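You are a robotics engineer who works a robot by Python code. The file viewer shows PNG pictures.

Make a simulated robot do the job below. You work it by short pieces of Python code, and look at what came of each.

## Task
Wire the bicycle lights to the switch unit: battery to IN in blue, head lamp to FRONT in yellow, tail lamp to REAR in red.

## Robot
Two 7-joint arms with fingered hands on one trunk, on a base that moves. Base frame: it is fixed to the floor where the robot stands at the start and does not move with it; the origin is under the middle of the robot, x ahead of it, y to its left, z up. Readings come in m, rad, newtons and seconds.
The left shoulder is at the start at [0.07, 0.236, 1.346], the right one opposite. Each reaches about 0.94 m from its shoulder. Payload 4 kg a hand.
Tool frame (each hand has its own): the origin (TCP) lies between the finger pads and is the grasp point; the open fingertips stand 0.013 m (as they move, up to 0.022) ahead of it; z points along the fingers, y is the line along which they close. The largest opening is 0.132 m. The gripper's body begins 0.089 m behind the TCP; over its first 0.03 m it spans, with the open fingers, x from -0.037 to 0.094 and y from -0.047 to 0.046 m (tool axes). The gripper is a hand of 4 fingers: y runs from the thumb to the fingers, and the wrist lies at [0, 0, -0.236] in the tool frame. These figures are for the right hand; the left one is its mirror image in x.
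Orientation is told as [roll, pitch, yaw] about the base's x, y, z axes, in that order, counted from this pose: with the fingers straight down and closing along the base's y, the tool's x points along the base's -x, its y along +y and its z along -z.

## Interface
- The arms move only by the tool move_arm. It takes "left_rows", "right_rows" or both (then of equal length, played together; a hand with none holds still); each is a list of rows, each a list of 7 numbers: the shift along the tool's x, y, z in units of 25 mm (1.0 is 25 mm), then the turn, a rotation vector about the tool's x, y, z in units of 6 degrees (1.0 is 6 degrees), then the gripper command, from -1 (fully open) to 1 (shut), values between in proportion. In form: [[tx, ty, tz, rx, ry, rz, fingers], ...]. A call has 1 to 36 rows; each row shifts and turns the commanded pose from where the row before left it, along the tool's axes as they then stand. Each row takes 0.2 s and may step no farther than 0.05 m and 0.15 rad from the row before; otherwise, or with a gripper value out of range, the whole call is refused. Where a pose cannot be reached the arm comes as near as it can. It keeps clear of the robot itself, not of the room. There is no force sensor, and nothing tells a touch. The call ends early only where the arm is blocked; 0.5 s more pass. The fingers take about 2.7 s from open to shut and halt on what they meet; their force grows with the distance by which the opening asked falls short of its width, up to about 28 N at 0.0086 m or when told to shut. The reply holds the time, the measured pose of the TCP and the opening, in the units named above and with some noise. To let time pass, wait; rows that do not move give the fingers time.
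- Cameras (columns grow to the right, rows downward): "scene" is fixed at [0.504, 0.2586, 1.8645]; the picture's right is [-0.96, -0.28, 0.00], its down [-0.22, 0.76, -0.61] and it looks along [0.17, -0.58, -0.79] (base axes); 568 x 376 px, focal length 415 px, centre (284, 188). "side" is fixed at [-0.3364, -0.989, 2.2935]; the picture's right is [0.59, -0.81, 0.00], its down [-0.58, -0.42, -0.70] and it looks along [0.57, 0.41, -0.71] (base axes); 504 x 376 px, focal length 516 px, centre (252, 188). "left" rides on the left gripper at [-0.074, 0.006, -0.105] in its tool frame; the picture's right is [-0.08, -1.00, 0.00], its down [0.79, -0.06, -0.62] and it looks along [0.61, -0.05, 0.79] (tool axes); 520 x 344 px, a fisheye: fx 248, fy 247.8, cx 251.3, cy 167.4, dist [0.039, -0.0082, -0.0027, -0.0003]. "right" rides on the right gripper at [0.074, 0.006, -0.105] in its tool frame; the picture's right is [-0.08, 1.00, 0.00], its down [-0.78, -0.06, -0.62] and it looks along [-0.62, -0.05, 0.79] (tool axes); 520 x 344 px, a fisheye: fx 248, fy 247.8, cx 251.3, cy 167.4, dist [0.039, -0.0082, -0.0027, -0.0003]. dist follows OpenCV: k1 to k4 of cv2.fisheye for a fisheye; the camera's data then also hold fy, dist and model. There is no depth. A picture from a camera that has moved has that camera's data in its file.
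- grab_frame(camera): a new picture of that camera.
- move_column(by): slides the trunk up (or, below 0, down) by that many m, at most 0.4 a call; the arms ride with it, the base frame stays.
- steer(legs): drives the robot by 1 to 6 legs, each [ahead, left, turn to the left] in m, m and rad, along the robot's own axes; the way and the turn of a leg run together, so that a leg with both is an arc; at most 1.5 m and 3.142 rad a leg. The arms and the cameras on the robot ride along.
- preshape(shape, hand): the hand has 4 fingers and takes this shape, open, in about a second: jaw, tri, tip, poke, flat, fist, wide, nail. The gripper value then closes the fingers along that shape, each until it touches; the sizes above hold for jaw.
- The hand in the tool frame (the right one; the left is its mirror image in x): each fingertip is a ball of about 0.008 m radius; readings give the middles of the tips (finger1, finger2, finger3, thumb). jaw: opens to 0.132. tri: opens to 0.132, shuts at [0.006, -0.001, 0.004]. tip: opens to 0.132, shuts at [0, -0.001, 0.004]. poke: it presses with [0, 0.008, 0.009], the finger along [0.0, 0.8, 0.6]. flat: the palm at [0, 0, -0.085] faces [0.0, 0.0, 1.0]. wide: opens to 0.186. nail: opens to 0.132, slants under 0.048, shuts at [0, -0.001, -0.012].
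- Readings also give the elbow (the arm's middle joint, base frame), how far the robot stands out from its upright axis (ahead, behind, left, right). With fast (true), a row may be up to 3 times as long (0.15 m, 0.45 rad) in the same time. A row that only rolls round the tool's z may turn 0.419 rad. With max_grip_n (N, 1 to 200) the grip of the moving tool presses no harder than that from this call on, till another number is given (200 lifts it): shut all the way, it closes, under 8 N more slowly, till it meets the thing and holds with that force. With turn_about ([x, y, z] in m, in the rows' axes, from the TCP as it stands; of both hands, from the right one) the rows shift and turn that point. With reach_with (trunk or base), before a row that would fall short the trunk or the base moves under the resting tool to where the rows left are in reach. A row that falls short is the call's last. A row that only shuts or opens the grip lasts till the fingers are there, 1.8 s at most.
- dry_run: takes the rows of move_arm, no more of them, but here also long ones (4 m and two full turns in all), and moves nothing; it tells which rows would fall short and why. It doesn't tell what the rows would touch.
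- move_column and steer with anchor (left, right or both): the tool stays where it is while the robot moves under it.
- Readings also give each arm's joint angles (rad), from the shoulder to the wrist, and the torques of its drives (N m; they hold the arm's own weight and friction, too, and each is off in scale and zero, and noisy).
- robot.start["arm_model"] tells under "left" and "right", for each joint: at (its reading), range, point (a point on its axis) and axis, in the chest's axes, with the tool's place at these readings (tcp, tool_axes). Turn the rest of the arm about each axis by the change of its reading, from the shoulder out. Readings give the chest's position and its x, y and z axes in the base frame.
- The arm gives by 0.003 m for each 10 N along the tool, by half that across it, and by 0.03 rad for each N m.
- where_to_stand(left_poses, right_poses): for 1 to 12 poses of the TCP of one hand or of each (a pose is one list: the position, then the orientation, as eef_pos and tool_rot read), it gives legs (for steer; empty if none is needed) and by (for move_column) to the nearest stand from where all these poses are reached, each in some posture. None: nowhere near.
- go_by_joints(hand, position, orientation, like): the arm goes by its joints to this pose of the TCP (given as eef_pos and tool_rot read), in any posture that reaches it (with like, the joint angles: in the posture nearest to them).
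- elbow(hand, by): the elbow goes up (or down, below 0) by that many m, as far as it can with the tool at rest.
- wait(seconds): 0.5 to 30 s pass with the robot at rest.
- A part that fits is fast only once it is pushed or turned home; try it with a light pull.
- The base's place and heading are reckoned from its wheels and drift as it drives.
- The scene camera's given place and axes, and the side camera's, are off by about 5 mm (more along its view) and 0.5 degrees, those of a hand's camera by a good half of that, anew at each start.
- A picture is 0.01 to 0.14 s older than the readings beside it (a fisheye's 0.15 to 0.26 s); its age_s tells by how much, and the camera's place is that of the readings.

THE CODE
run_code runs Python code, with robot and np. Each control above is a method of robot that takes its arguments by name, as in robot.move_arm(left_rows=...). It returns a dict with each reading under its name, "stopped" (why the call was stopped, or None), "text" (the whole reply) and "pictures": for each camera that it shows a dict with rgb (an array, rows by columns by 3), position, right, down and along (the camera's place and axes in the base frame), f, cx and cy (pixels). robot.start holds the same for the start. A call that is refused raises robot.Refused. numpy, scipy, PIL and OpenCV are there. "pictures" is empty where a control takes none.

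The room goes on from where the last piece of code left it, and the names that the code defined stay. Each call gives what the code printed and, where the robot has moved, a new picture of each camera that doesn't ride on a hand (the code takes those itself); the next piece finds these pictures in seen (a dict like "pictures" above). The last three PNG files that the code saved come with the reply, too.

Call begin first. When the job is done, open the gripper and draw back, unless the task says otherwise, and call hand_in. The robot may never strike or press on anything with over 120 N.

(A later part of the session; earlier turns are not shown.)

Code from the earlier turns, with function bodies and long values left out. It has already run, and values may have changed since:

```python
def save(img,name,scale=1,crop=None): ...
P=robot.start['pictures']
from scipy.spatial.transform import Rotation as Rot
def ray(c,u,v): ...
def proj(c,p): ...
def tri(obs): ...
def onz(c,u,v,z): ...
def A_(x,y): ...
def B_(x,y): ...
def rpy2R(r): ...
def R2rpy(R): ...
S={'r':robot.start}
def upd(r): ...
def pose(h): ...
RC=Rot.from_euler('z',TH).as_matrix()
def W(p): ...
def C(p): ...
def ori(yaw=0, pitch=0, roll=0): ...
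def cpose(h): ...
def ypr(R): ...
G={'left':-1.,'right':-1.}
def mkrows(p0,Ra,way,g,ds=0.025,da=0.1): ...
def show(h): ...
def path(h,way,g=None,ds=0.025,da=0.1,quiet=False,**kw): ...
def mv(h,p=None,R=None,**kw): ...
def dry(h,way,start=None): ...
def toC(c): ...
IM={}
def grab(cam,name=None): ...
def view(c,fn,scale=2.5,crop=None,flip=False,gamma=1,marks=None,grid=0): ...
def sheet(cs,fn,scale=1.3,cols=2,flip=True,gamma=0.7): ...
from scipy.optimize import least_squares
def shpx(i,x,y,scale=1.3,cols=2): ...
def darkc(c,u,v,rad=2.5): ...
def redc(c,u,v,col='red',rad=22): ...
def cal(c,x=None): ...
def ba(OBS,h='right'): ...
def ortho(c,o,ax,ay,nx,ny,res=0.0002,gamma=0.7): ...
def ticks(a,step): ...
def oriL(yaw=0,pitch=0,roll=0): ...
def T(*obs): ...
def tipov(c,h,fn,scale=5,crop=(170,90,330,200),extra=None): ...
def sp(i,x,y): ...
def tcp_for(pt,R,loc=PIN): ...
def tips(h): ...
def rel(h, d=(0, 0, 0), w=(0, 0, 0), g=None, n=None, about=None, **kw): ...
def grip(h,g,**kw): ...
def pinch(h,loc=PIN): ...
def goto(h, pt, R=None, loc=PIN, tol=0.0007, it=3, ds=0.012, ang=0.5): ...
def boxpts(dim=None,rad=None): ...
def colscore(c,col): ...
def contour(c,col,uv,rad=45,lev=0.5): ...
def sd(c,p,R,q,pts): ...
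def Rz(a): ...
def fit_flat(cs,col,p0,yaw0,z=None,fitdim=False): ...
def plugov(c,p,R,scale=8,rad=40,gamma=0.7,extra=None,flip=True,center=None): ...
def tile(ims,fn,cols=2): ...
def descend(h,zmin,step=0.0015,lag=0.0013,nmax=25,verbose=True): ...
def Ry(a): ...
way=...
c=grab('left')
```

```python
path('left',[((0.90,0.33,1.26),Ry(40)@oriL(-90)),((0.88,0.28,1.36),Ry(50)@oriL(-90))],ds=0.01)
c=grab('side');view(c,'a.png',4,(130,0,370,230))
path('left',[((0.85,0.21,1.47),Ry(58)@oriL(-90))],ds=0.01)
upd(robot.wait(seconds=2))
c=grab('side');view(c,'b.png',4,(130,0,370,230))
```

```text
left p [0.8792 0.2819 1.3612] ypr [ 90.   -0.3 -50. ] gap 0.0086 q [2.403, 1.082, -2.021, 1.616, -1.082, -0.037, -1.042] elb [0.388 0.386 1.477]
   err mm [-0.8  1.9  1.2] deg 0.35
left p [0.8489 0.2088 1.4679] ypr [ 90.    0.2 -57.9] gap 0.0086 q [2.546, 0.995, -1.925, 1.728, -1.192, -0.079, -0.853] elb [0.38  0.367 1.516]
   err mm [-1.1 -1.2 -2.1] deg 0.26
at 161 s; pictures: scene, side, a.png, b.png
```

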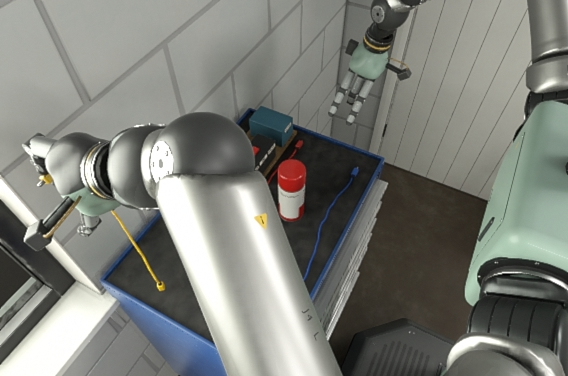

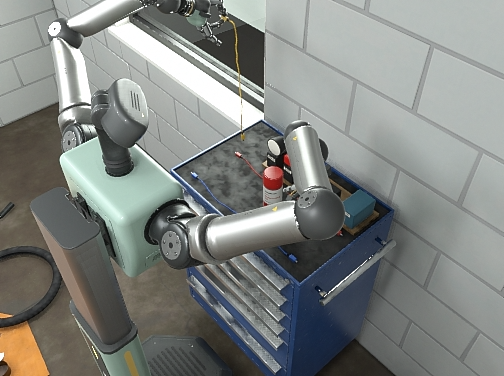

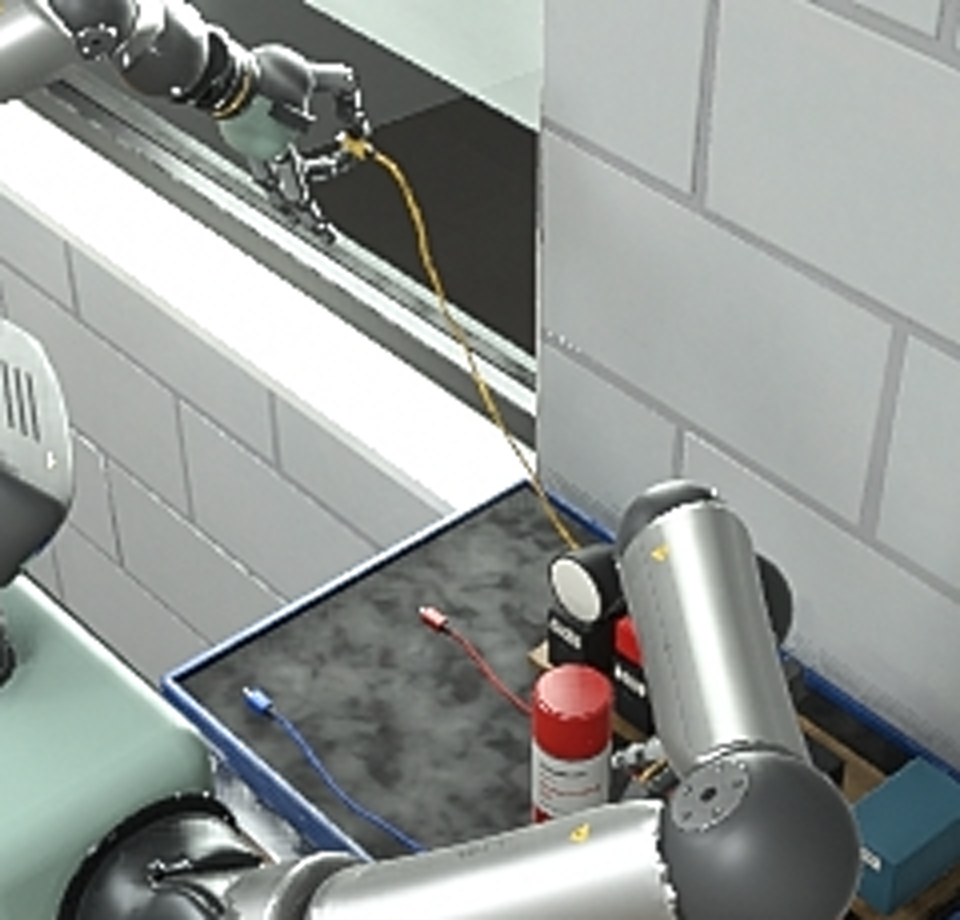

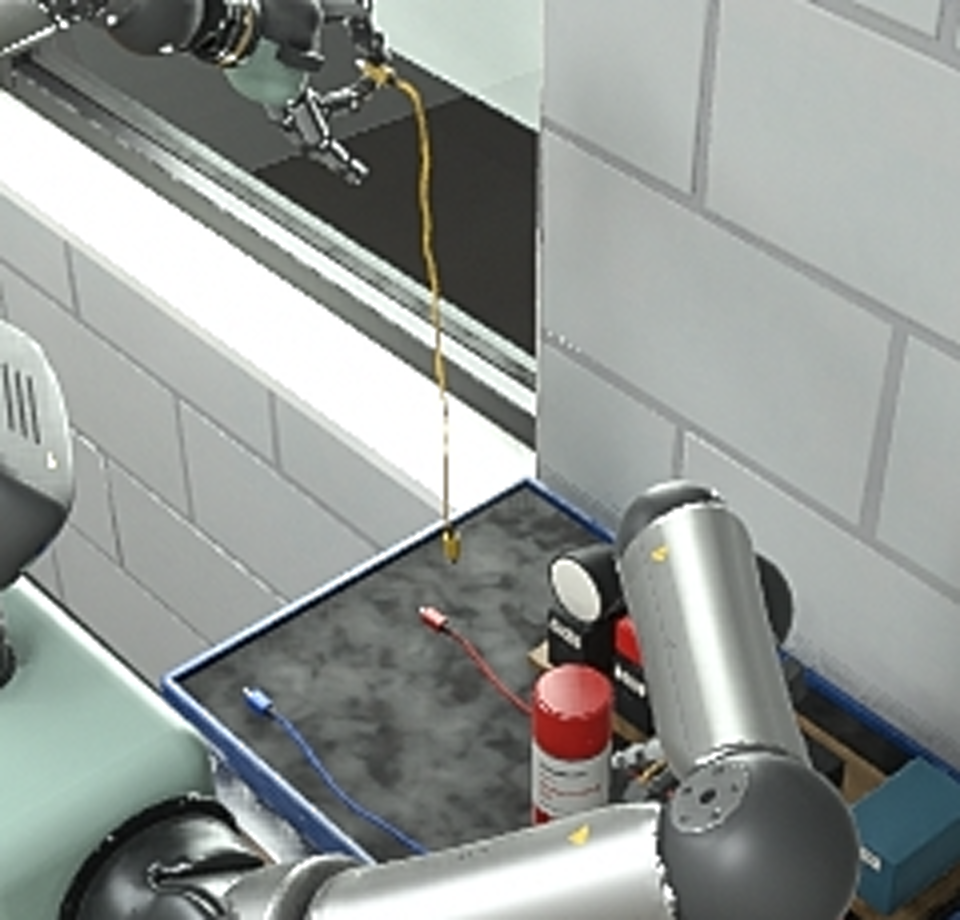

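```python
ref={'redL':((0.8045,0.0942,0.965),(441,776),(241,223)),'redR':((0.801,-0.4094,0.963),(837,217),(737,607)),'blueR':((0.611,-0.389,0.963),(1059,327),(513,741)),
'yelL':((0.984,0.098,0.966),(195,654),(408,118)),'sw':((0.8656,-0.2595,1.041),(654,246),(654,359)),'blueL':((0.609,0.117,0.966),(711,963),None),'rim':((1.018,0.195,0.972),(47,762),(358,50)),
'batlab':((0.836,-0.4026,1.0245),(792,150),(777,514))}
FIX={}
for cam,F,j in(('scene',A_,1),('side',B_,2)):
    c0=toC(P[cam]);L=[(np.array(v[0]),F(*v[j])[1:]) for v in ref.values() if v[j]]
    def mk(x):
        d=dict(c0);Rw=Rot.from_rotvec(x[3:]).as_matrix();d['position']=c0['position']+x[:3]
        for k in('right','down','along'):d[k]=Rw@c0[k]
        return d
    s=least_squares(lambda x:np.r_[np.concatenate([(proj(mk(x),p)-uv)/0.7 for p,uv in L]),x[:3]/0.008,x[3:]/0.01],np.zeros(6),x_scale=0.001)
    FIX[cam]={k:mk(s.x)[k] for k in('position','right','down','along')};print(cam,s.x,np.abs(s.fun[:-6]).max()*0.7)
_cal=cal
def cal(c,x=None):
    if c['cam'] in FIX: d=dict(c);d.update(FIX[c['cam']]);return d
    return _cal(c,x)
def fixedcam(name):
    c=toC(seen[name]);c['cam']=name;return cal(c)
cs=cal(grab('scene'));cd=cal(grab('side'))
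print(tri([(cs,*redc(cs,161,286,'yellow')),(cd,*redc(cd,242.5,136,'yellow'))]),pinch('left'))
c0=dict(toC(P['scene']),cam='scene');c1=dict(toC(P['side']),cam='side')
print('can top',T((c0,*A_(808,315)[1:]),(c1,*B_(416,313)[1:])))
```

```text
scene [-0.0073 -0.0025  0.0076  0.011  -0.0085 -0.0109] 1.6712895687757054
side [-0.0107 -0.0017 -0.0043  0.0038  0.0075 -0.0044] 1.7747275304930241
(array([0.8773, 0.1484, 0.9952]), array([0.0118, 0.0118])) [0.8526 0.2099 1.4649]
can top (array([ 0.711 , -0.1893,  1.1351]), array([0.3574, 0.3574]))
at 163 s; pictures: none, as the robot has not moved
```

```python
def RL(t): return Ry(t)@oriL(-90)
path('left',[((0.84,0.20,1.50),RL(58)),((0.735,0.185,1.50),RL(60))],ds=0.008)
upd(robot.wait(seconds=4))
way=[((0.735,0.175,1.455),RL(58)),((0.738,0.13,1.42),RL(55)),((0.745,0.05,1.365),RL(50)),((0.755,-0.03,1.30),RL(42)),((0.735,-0.09,1.245),RL(35)),((0.67,-0.08,1.19),RL(25)),((0.635,-0.01,1.13),RL(15)),((0.65,0.06,1.06),RL(0)),((0.668,0.09,1.01),RL(-8))]
dry('left',way)
```

```text
left p [0.7349 0.1848 1.5026] ypr [ 89.7  -0.2 -59.9] gap 0.0086 q [2.737, 1.101, -1.801, 2.025, -1.429, -0.002, -0.654] elb [0.331 0.387 1.513]
   err mm [-0.1 -0.2  2.6] deg 0.38
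every row is in reach
left fingertips at the last pose, as now bent (base frame): [[0.604, -0.014, 1.014], [0.666, -0.05, 1.005], [0.596, -0.059, 1.014], [0.689, -0.055, 1.003]]
at 171 s; pictures: scene, side
```

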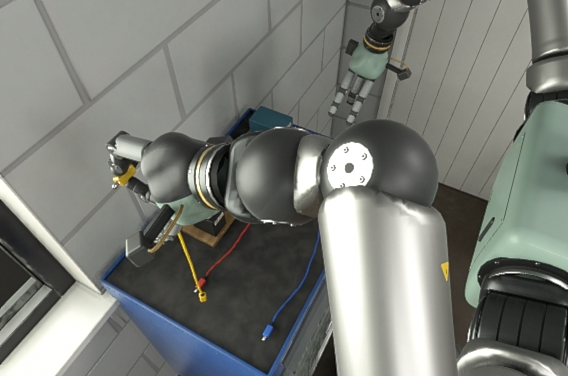

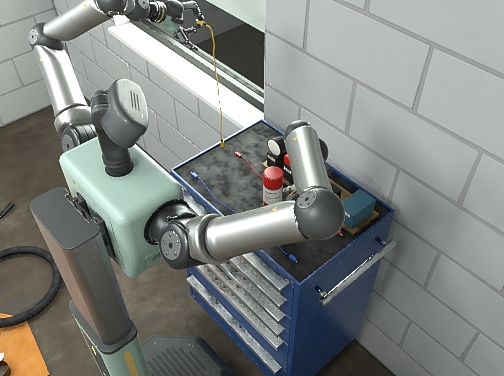

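```python
cs=fixedcam('scene');cd=fixedcam('side')
print(tri([(cs,*redc(cs,202.5,297,'yellow')),(cd,*redc(cd,222.5,145,'yellow'))]),pinch('left'))
path('left',way[:3],ds=0.008)
c=grab('side');view(c,'a.png',4,(130,0,370,230))
```

```text
(array([0.7637, 0.128 , 1.0276]), array([0.0083, 0.0083])) [0.7386 0.1847 1.5013]
left p [0.7472 0.047  1.3622] ypr [ 90.3   0.3 -50.8] gap 0.0086 q [2.594, 0.763, -1.944, 2.224, -1.293, -0.091, -0.143] elb [0.401 0.311 1.57 ]
   err mm [ 2.2 -3.  -2.8] deg 0.87
at 177 s; pictures: scene, side, a.png
```

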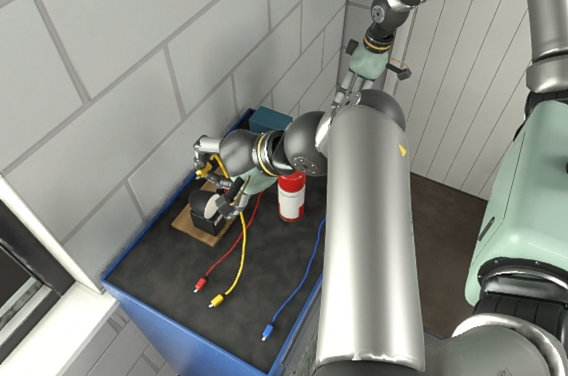

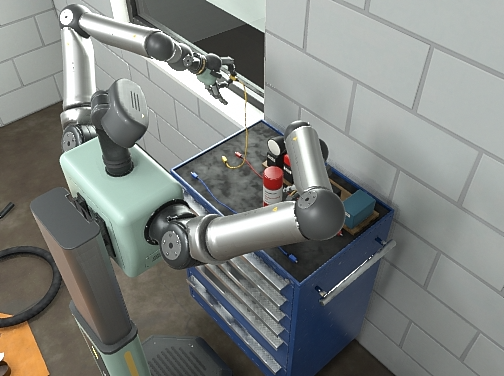

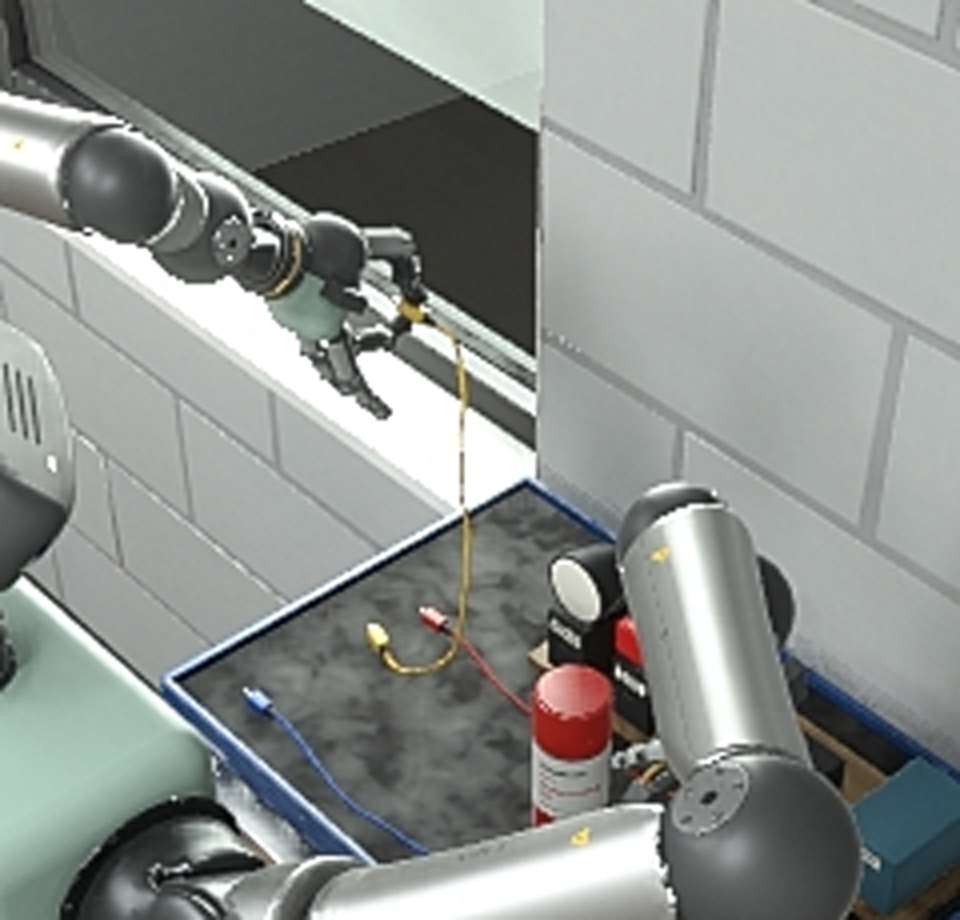

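```python
path('left',way[3:7],ds=0.008)
c=grab('side');view(c,'a.png',4,(130,40,370,270))
path('left',way[7:],ds=0.008)
c=grab('left');view(c,'b.png',2.5,flip=True,gamma=0.8)
```

```text
left p [ 0.6333 -0.0076  1.1313] ypr [ 89.9   0.1 -14.7] gap 0.0086 q [2.238, 0.576, -2.004, 2.306, -1.197, 0.12, 0.101] elb [0.501 0.256 1.525]
   err mm [-1.7  2.4  1.3] deg 0.32
left p [0.6662 0.0896 1.009 ] ypr [90.  -0.1  8.4] gap 0.0087 q [1.972, 0.641, -2.236, 1.833, -1.154, 0.335, -0.456] elb [0.528 0.277 1.444]
   err mm [-1.8 -0.4 -1. ] deg 0.39
at 193 s; pictures: scene, side, a.png, b.png
```

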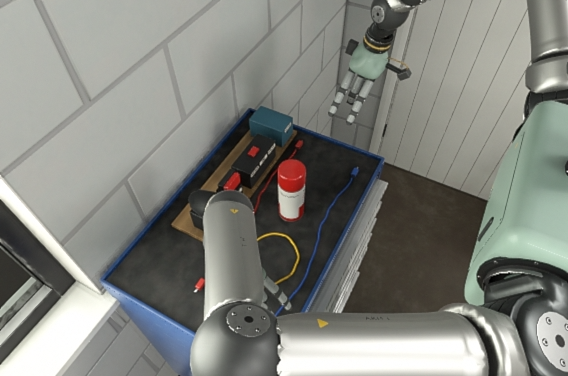

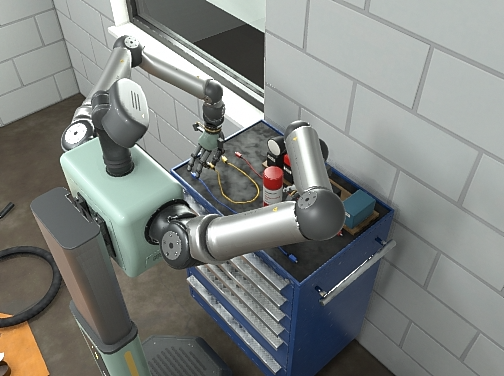

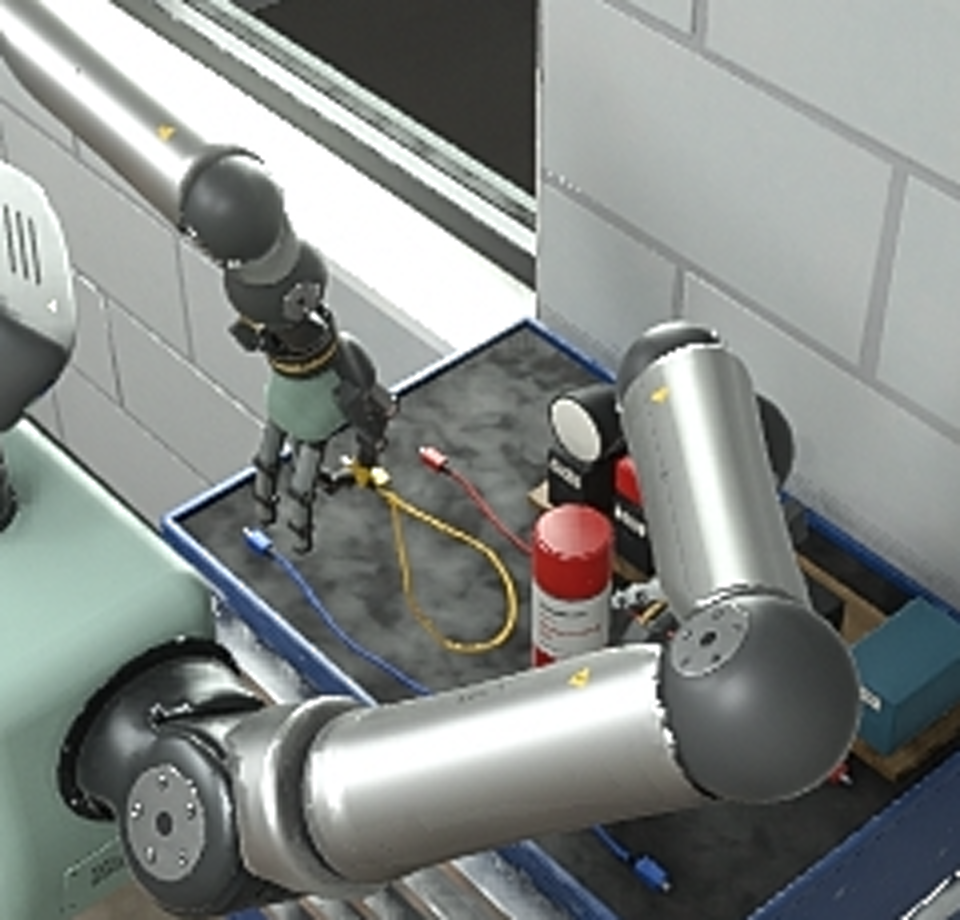

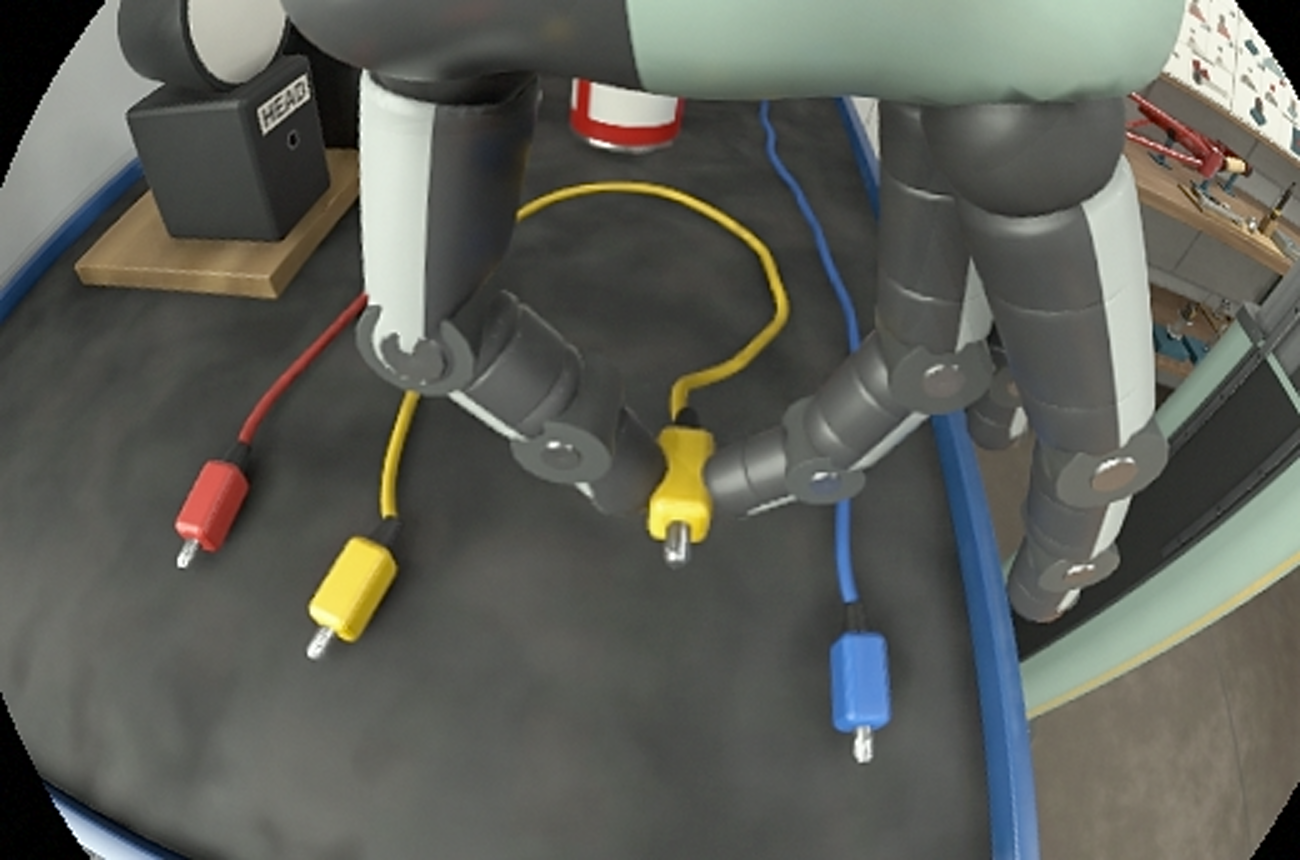

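```python
goto('left',(0.678,0.085,0.982),RL(-6),it=2)
descend('left',0.970,step=0.002,lag=0.0016)
grip('left',0.62);upd(robot.wait(seconds=0.6));print(S['r']['left_fingertips'])
rel('left',(0,0,0.06));print(S['r']['left_fingertips'])
mv('left',(0.70,0.07,1.10),oriL(-90,0));upd(robot.wait(seconds=0.5));print(S['r']['left_fingertips'])
c=grab('left','u0');view(c,'a.png',2.5,flip=True,gamma=0.8)
```

```text
0 [0.6767 0.0838 0.9781] lag -0.5 [ 0.3  0.1 -0.2 -0.2]
1 [0.6774 0.0844 0.9767] lag 0.1 [-0.2  0.2 -0.2  0.3]
2 [0.6778 0.0835 0.9742] lag -0.4 [ 0.2 -0.5  0.1  0.1]
3 [0.6779 0.0844 0.974 ] lag 1.4 [-0.4  0.7 -0.7 -0.1]
4 [0.6761 0.0841 0.9701] lag -0.5 [-1.4  0.1  0.2  0.3]
5 [0.6765 0.0842 0.9696] lag 1.0 [-3.3  0.2 -1.3  1.1]
[[-0.0236, 0.0998, -0.0103], [0.0002, 0.021, 0.0068], [0.0227, 0.1016, -0.0126], [-0.0001, -0.0248, 0.0028]]
[[-0.0236, 0.0998, -0.0103], [0.0002, 0.021, 0.0068], [0.0227, 0.1016, -0.0126], [-0.0006, -0.0227, 0.0043]]
left p [0.7011 0.0693 1.0991] ypr [90.3  0.3  0.5] gap 0.0244 q [2.093, 0.644, -2.091, 1.854, -1.283, 0.344, -0.419] elb [0.512 0.277 1.478]
   err mm [ 1.1 -0.7 -0.9] deg 0.69
[[-0.0236, 0.0998, -0.0103], [0.0002, 0.021, 0.0068], [0.0227, 0.1016, -0.0126], [-0.0006, -0.0227, 0.0043]]
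at 203 s; pictures: scene, side, a.png
```

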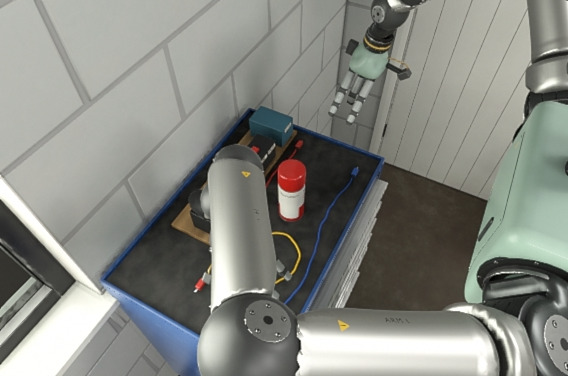

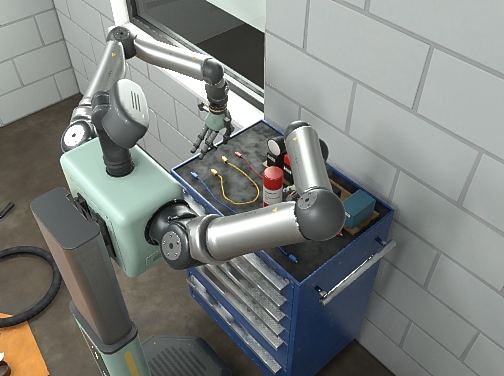

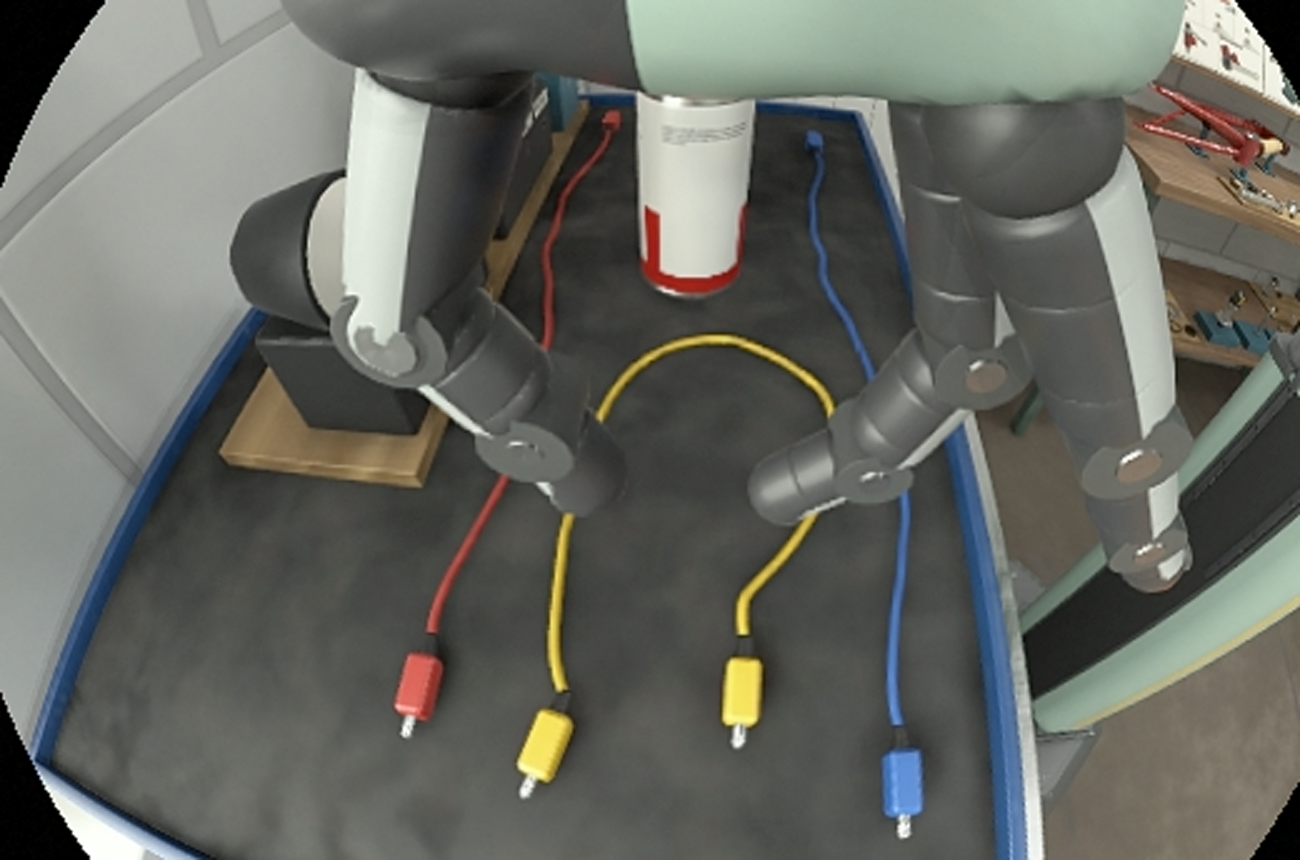

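```python
mv('right',(0.62,-0.55,1.2),ori(0,10))
upd(robot.preshape(shape='jaw',hand='left'));G['left']=-1
Rc=oriL(-10,35)
way=[((0.66,0.02,1.17),oriL(-50,20)),((0.64,-0.177,1.18),Rc)]
dry('left',way+[((0.711,-0.189,1.062),Rc),((0.711,-0.189,1.11),Rc),((0.73,0.1,1.11),Rc),((0.95,0.135,1.11),Rc),((0.95,0.135,1.062),Rc)])
```

```text
right p [ 0.6214 -0.5487  1.2008] ypr [-0.2  9.9  0.2] gap 0.0267 q [-0.086, 2.136, 0.26, 2.15, -1.211, 0.426, 0.812] elb [ 0.295 -0.665  1.535]
   err mm [1.4 1.3 0.8] deg 0.28
every row is in reach
left fingertips at the last pose, as now bent (base frame): [[0.914, -0.129, 1.047], [0.933, -0.134, 1.059], [0.95, -0.143, 1.072], [0.987, 0.001, 1.06]]
at 206 s; pictures: scene, side
```

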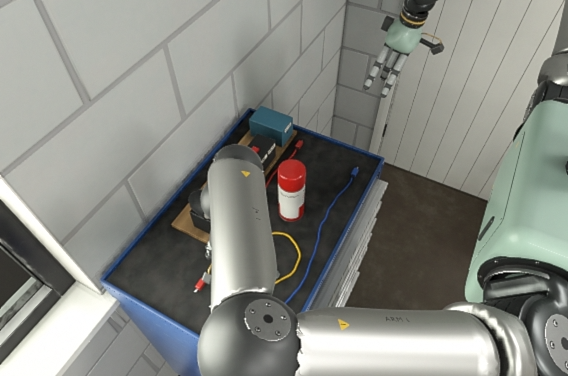

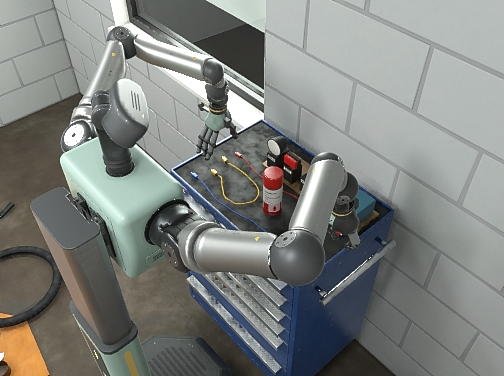

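```python
path('left',way);upd(robot.wait(seconds=0.5))
c=cal(grab('left','can0'))
def ring(cx,cy,z,r=0.03,n=24): return [(cx+r*np.cos(t),cy+r*np.sin(t),z) for t in np.linspace(0,2*np.pi,n+1)[:-1]]
view(c,'a.png',2.5,flip=True,marks=ring(0.711,-0.189,1.135)+ring(0.711,-0.189,0.962))
```

```text
left p [ 0.6378 -0.172   1.1805] ypr [169.9 -35.5   0. ] gap 0.1321 q [2.295, 0.115, -1.82, 2.262, -1.23, -0.119, 1.974] elb [0.515 0.097 1.573]
   err mm [-2.2  5.   0.5] deg 0.54
at 210 s; pictures: scene, side, a.png
```

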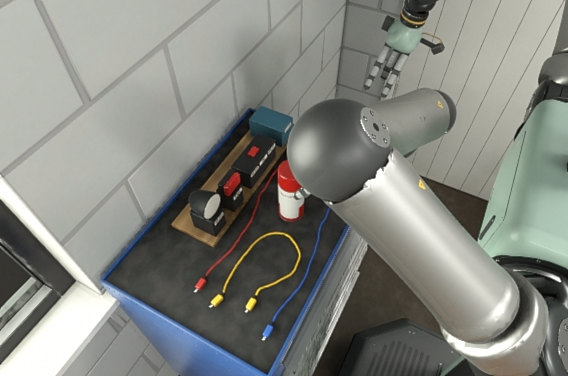

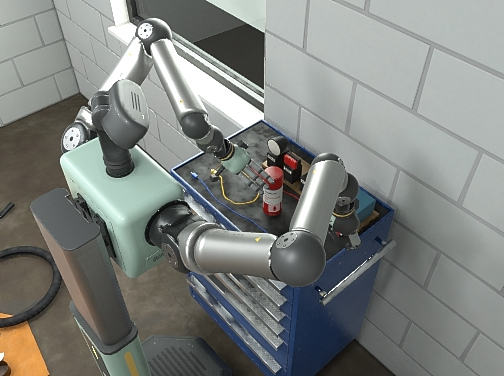

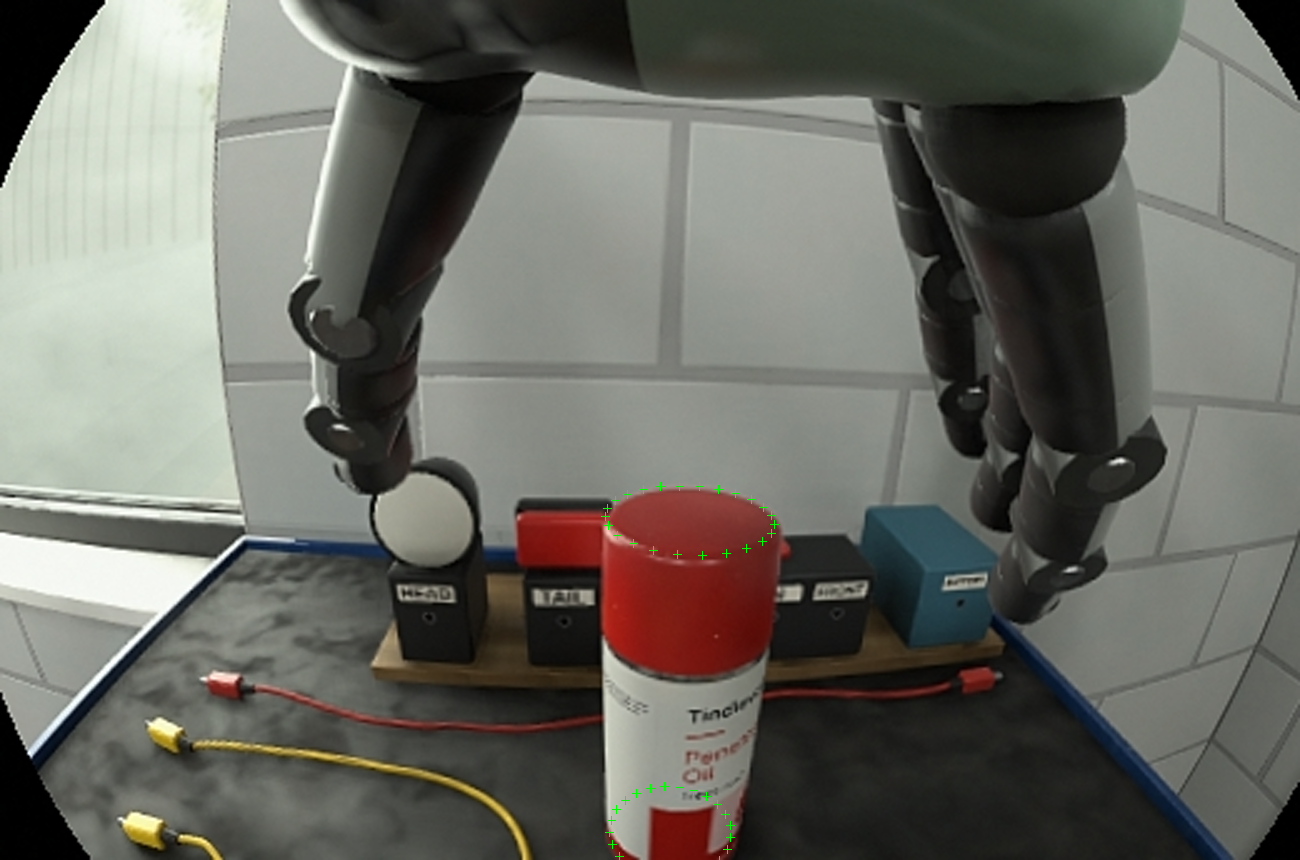

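```python
mv('left',(0.675,-0.183,1.11),Rc,ds=0.012)
mv('left',(0.707,-0.1885,1.065),Rc,ds=0.008)
c=cal(grab('left','can1'));view(c,'a.png',2,flip=True)
```

```text
left p [ 0.676  -0.1821  1.1097] ypr [170.  -34.9   0.2] gap 0.1321 q [2.133, 0.058, -1.972, 2.131, -1.148, -0.293, 1.871] elb [0.551 0.085 1.523]
   err mm [ 1.   0.9 -0.3] deg 0.2
left p [ 0.7071 -0.1886  1.0669] ypr [170.  -34.9   0.1] gap 0.1321 q [2.032, 0.026, -2.061, 2.005, -1.07, -0.37, 1.768] elb [0.569 0.072 1.488]
   err mm [ 0.1 -0.1  1.9] deg 0.12
at 215 s; pictures: scene, side, a.png
```

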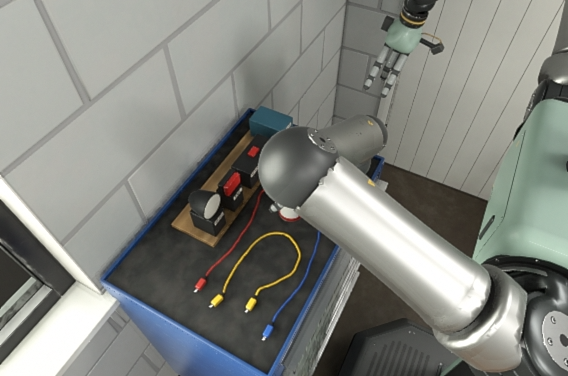

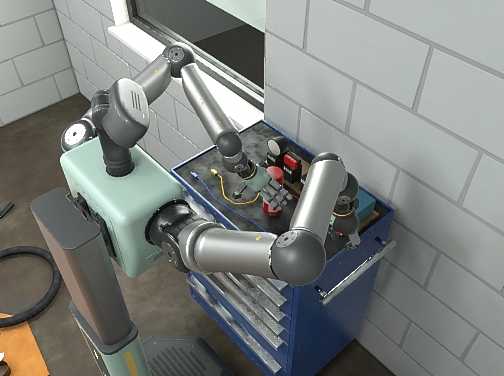

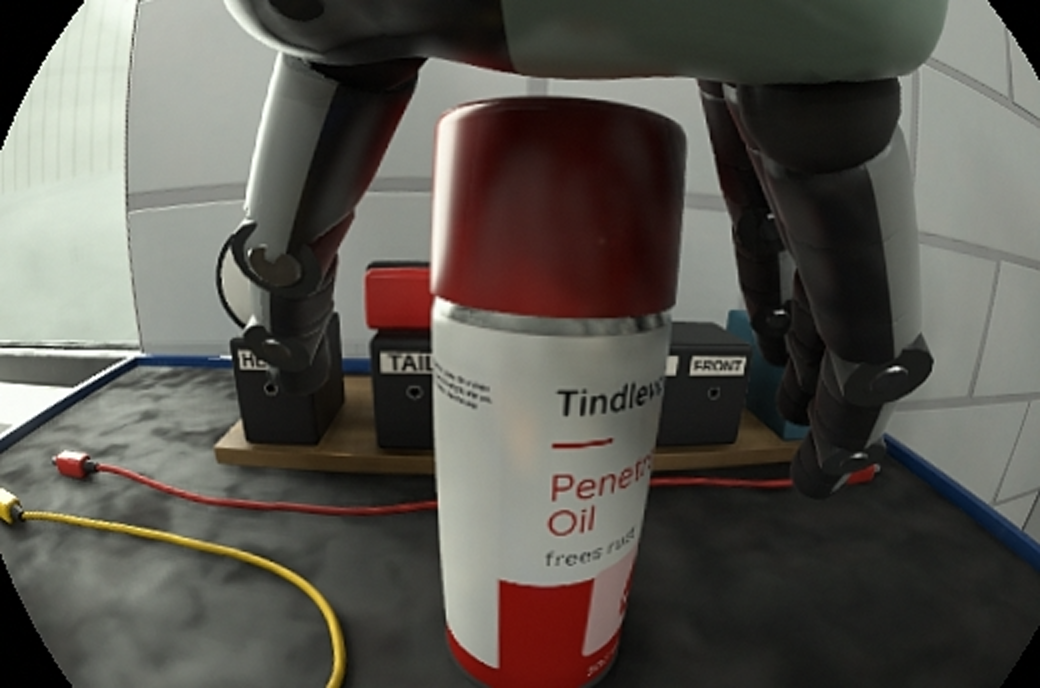

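```python
grip('left',-0.15);upd(robot.wait(seconds=0.5))
grip('left',0.4,max_grip_n=20);upd(robot.wait(seconds=1.2));print(S['r']['left_finger_gap'],S['r']['left_fingertips']);show('left')
CANPICK=cpose('left');IM['can2']=c=grab('left')
rel('left',(0,0,0.04),n=8);print(S['r']['left_finger_gap'],S['r']['left_fingertips'])
c2=grab('left','can3');sheet([c,c2],'a.png',gamma=1)
```

```text
0.0559 [[-0.0225, 0.0331, 0.0052], [-0.0005, 0.0379, 0.0051], [0.0226, 0.034, 0.0045], [0.0007, -0.0385, 0.0029]]
left p [ 0.7071 -0.1884  1.0673] ypr [170.1 -34.8   0.2] gap 0.0559 q [2.032, 0.03, -2.063, 2.007, -1.066, -0.37, 1.766] elb [0.569 0.076 1.489]
0.0558 [[-0.0225, 0.0331, 0.0052], [-0.0005, 0.0379, 0.0051], [0.0226, 0.034, 0.0045], [0.0007, -0.0385, 0.0029]]
at 222 s; pictures: scene, side, a.png
```

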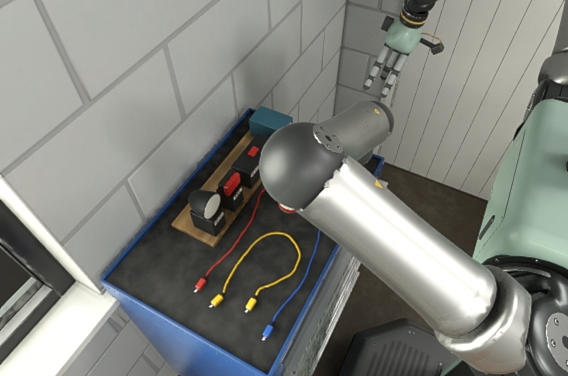

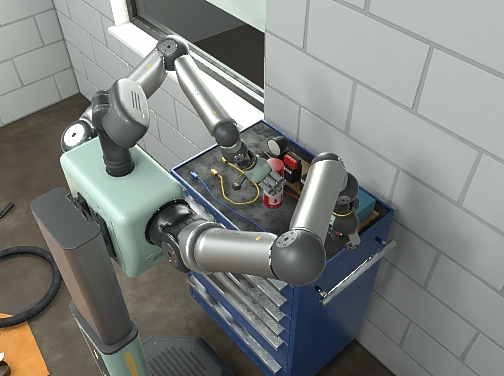

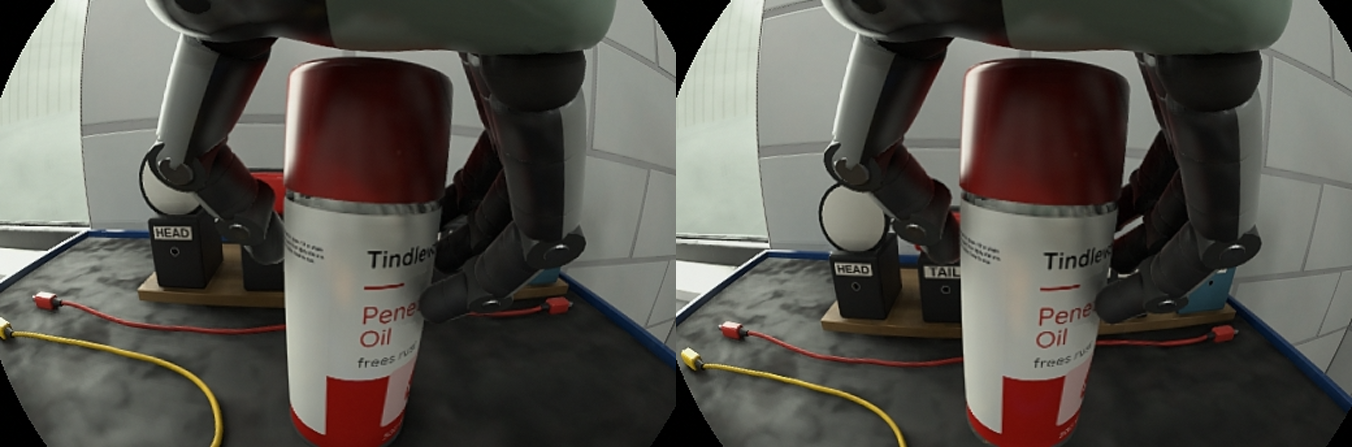

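```python
path('left',[((0.72,0.125,1.11),Rc),((0.945,0.13,1.11),Rc),((0.945,0.13,1.085),Rc)],ds=0.014)
descend('left',1.058,step=0.002,lag=0.002)
c=grab('left','can4');view(c,'a.png',2,flip=True)
```

```text
left p [0.941  0.1321 1.0885] ypr [170.3 -35.2  -0.2] gap 0.0561 q [1.895, 0.71, -2.121, 1.442, -0.75, -0.058, 0.597] elb [0.521 0.298 1.419]
   err mm [-4.   2.1  3.5] deg 0.47
0 [0.9438 0.1329 1.0839] lag 0.7 [-0.1 -0.1  0.2  0.2]
1 [0.943  0.1316 1.0822] lag 1.0 [ 0.3  0.1 -0.1  0.2]
2 [0.943  0.1313 1.0791] lag -0.1 [ 0.8 -0.2  0.3 -0.1]
3 [0.9425 0.1323 1.0783] lag 1.1 [ 0.7  0.5 -0.4  1. ]
4 [0.942  0.1319 1.0752] lag -0.0 [ 0.3  0.2 -0.2  0.5]
5 [0.9437 0.1334 1.0728] lag -0.4 [ 0.3  0.3 -0.2  0.8]
6 [0.9438 0.1332 1.0722] lag 1.0 [ 0.   0.2 -0.2  0.2]
7 [0.9435 0.1334 1.0693] lag 0.1 [ 0.2 -0.4 -0.5  0.2]
8 [0.9442 0.1326 1.0681] lag 0.9 [ 0.2 -0.6 -0.4 -0. ]
9 [0.9423 0.1326 1.0665] lag 1.3 [ 0.5 -0.5 -0.5  0.9]
10 [0.9434 0.1333 1.0648] lag 1.6 [-1.   0.  -0.7  1.1]
11 [0.9439 0.133  1.0643] lag 3.1 [-3.6 -0.1 -2.2  2.2]
at 238 s; pictures: scene, side, a.png
```

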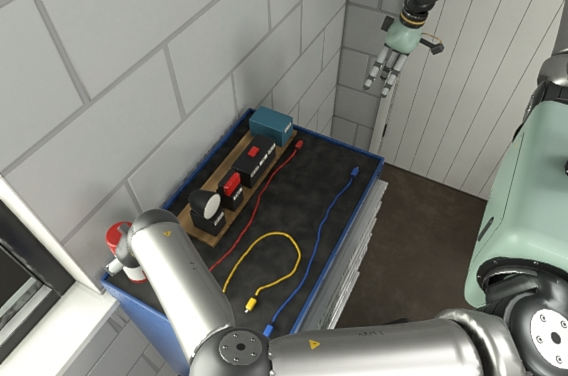

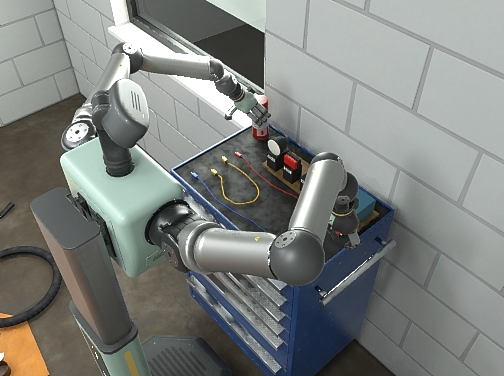

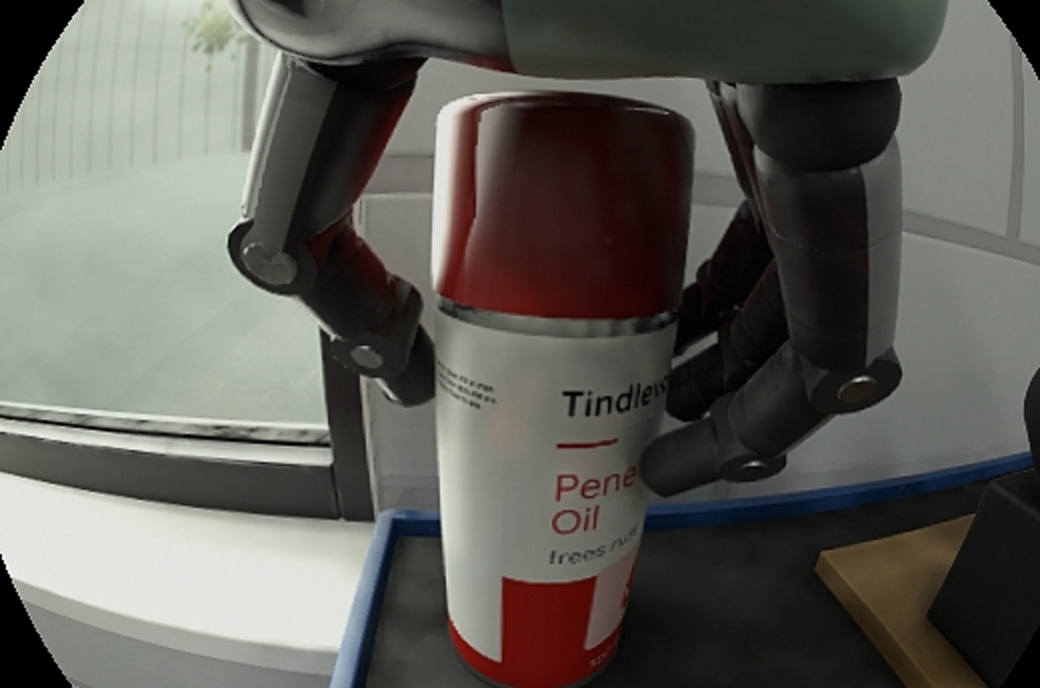

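```python
rel('left',(0,0,0.001));CANPARK=cpose('left')
grip('left',-0.1);upd(robot.wait(seconds=0.5));grip('left',-1,max_grip_n=200);upd(robot.wait(seconds=0.5))
c=grab('left','can5')
path('left',[((0.91,0.139,1.11),Rc),((0.84,0.15,1.17),Rc)],ds=0.012)
c2=grab('left','can6');sheet([c,c2],'a.png',gamma=1)
path('left',[((0.72,0.30,1.2),oriL(-45,25))])
```

```text
left p [0.841  0.15   1.1703] ypr [169.8 -35.4  -0.2] gap 0.1319 q [2.173, 0.958, -2.124, 1.848, -0.953, -0.086, 0.691] elb [0.443 0.359 1.458]
   err mm [1.  0.  0.3] deg 0.44
left p [0.7194 0.3007 1.2015] ypr [135.  -25.2   0.3] gap 0.1319 q [2.405, 1.304, -2.154, 1.655, -1.374, 0.415, -0.393] elb [0.338 0.419 1.422]
   err mm [-0.6  0.7  1.5] deg 0.31
at 247 s; pictures: scene, side, a.png
```

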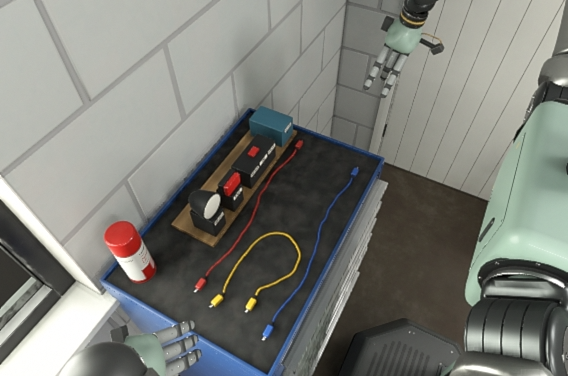

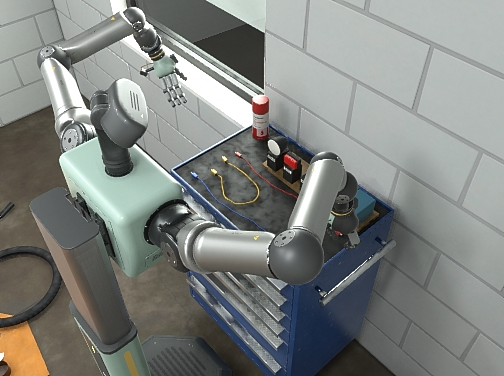

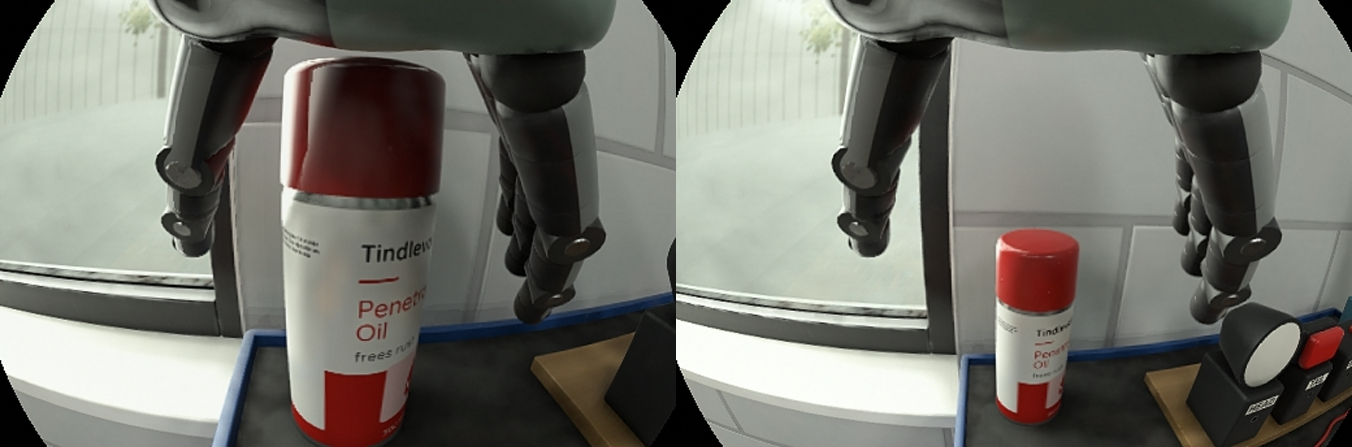

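```python
Rp=ori(-90,35,4)
dry('right',[((0.62,-0.42,1.1),ori(-45,20)),((0.611,-0.385,1.02),Rp),((0.611,-0.385,0.97),Rp),((0.611,-0.385,1.03),Rp),((0.74,-0.40,1.03),ori(0,35)),((0.82,-0.403,1.005),Rot.from_euler('x',25,degrees=True).as_matrix()@ori(0,35))])
print(Rp@np.array([[0.023,0.102,-0.011],[-0.023,0.102,-0.011],[0,0.02,0.005],[0,-0.022,0.0035]]).T)
print(robot.where_to_stand(right_poses=[[*W((0.611,-0.385,0.97)),*R2rpy(RC@Rp)]])['text'])
```

```text
right hand would fall short: row 3, 4, 5, 6, 7, 8 (row 3: joint 2, 5 at its end (1 is at the shoulder); short by 0.016 m and 0.14 rad; another posture of the arm reaches the last pose; with reach_with the robot looks for a place from which the rows are in reach)
right fingertips at the last pose, as now bent (base frame): [[0.71, -0.471, 1.043], [0.722, -0.548, 1.008], [0.745, -0.49, 1.066], [0.714, -0.587, 0.99]]
[[ 0.101   0.101   0.0203 -0.0217]
 [ 0.0292 -0.0085 -0.0021 -0.0029]
 [ 0.0016  0.028  -0.0029 -0.0041]]
legs: [[-0.075, 0.0, 0.0]]
by: 0.0
at 247 s; pictures: scene, side
```

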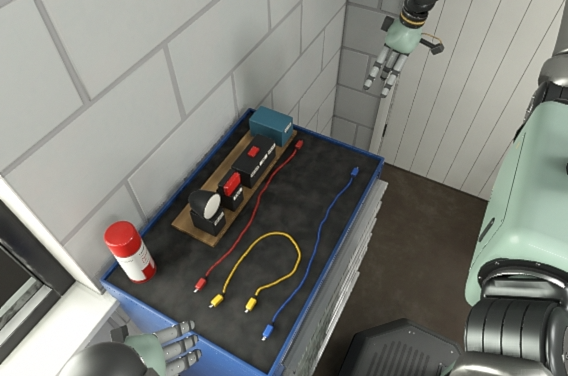

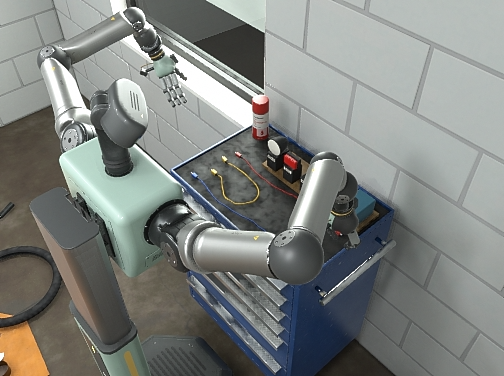

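```python
def Rx(a): return Rot.from_euler('x',a,degrees=True).as_matrix()
RpL=oriL(-90,35,-4)
dry('left',[((0.66,-0.1,1.15),oriL(-70,30)),((0.611,-0.385,1.02),RpL),((0.611,-0.385,0.97),RpL),((0.611,-0.385,1.03),RpL),((0.74,-0.40,1.03),oriL(0,35)),((0.82,-0.403,1.005),oriL(0,35))])
dry('left',[((0.66,0.0,1.15),oriL(0,30)),((0.75,-0.13,1.03),Rx(-25)@oriL(0,35)),((0.82,-0.13,1.005),Rx(-25)@oriL(0,35)),((0.82,-0.212,1.005),Rx(-25)@oriL(0,35))])
Rq=ori(90,35,4)
dry('right',[((0.62,-0.3,1.1),ori(30,20)),((0.611,0.11,1.02),Rq),((0.611,0.11,0.97),Rq),((0.611,0.11,1.03),Rq),((0.74,-0.259,1.03),ori(0,35)),((0.82,-0.259,1.005),Rx(25)@ori(0,35)),((0.82,-0.403,1.005),Rx(25)@ori(0,35)),((0.82,-0.05,1.005),ori(0,35))])
```

```text
left hand would fall short: row 9, 10 (row 9: joint 2 at its end (1 is at the shoulder); short by 0.015 m and 0.192 rad; no clear posture reaches the last pose from here; it does with the base 0.0 m ahead and -0.1 to the left; it does with the tool turned by [-0.192, -0.157, -0.105] rad about the base axes; with reach_with the robot looks for a place from which the rows are in reach)
left fingertips at the last pose, as now bent (base frame): [[0.686, -0.634, 0.982], [0.705, -0.638, 0.995], [0.723, -0.642, 1.008], [0.735, -0.492, 0.996]]
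every row is in reach
left fingertips at the last pose, as now bent (base frame): [[0.726, -0.448, 1.015], [0.746, -0.447, 1.027], [0.765, -0.445, 1.039], [0.773, -0.313, 0.965]]
right hand would fall short: row 2, 3, 4, 5, 6, 7, 8, 9, 11, 12 (row 2: joint 1, 2 at its end (1 is at the shoulder); short by 0.075 m and 0.192 rad; another posture of the arm reaches the last pose; with reach_with the robot looks for a place from which the rows are in reach)
right fingertips at the last pose, as now bent (base frame): [[0.785, -0.117, 1.0], [0.796, -0.203, 0.999], [0.822, -0.126, 1.026], [0.786, -0.246, 1.0]]
at 247 s; pictures: scene, side
```

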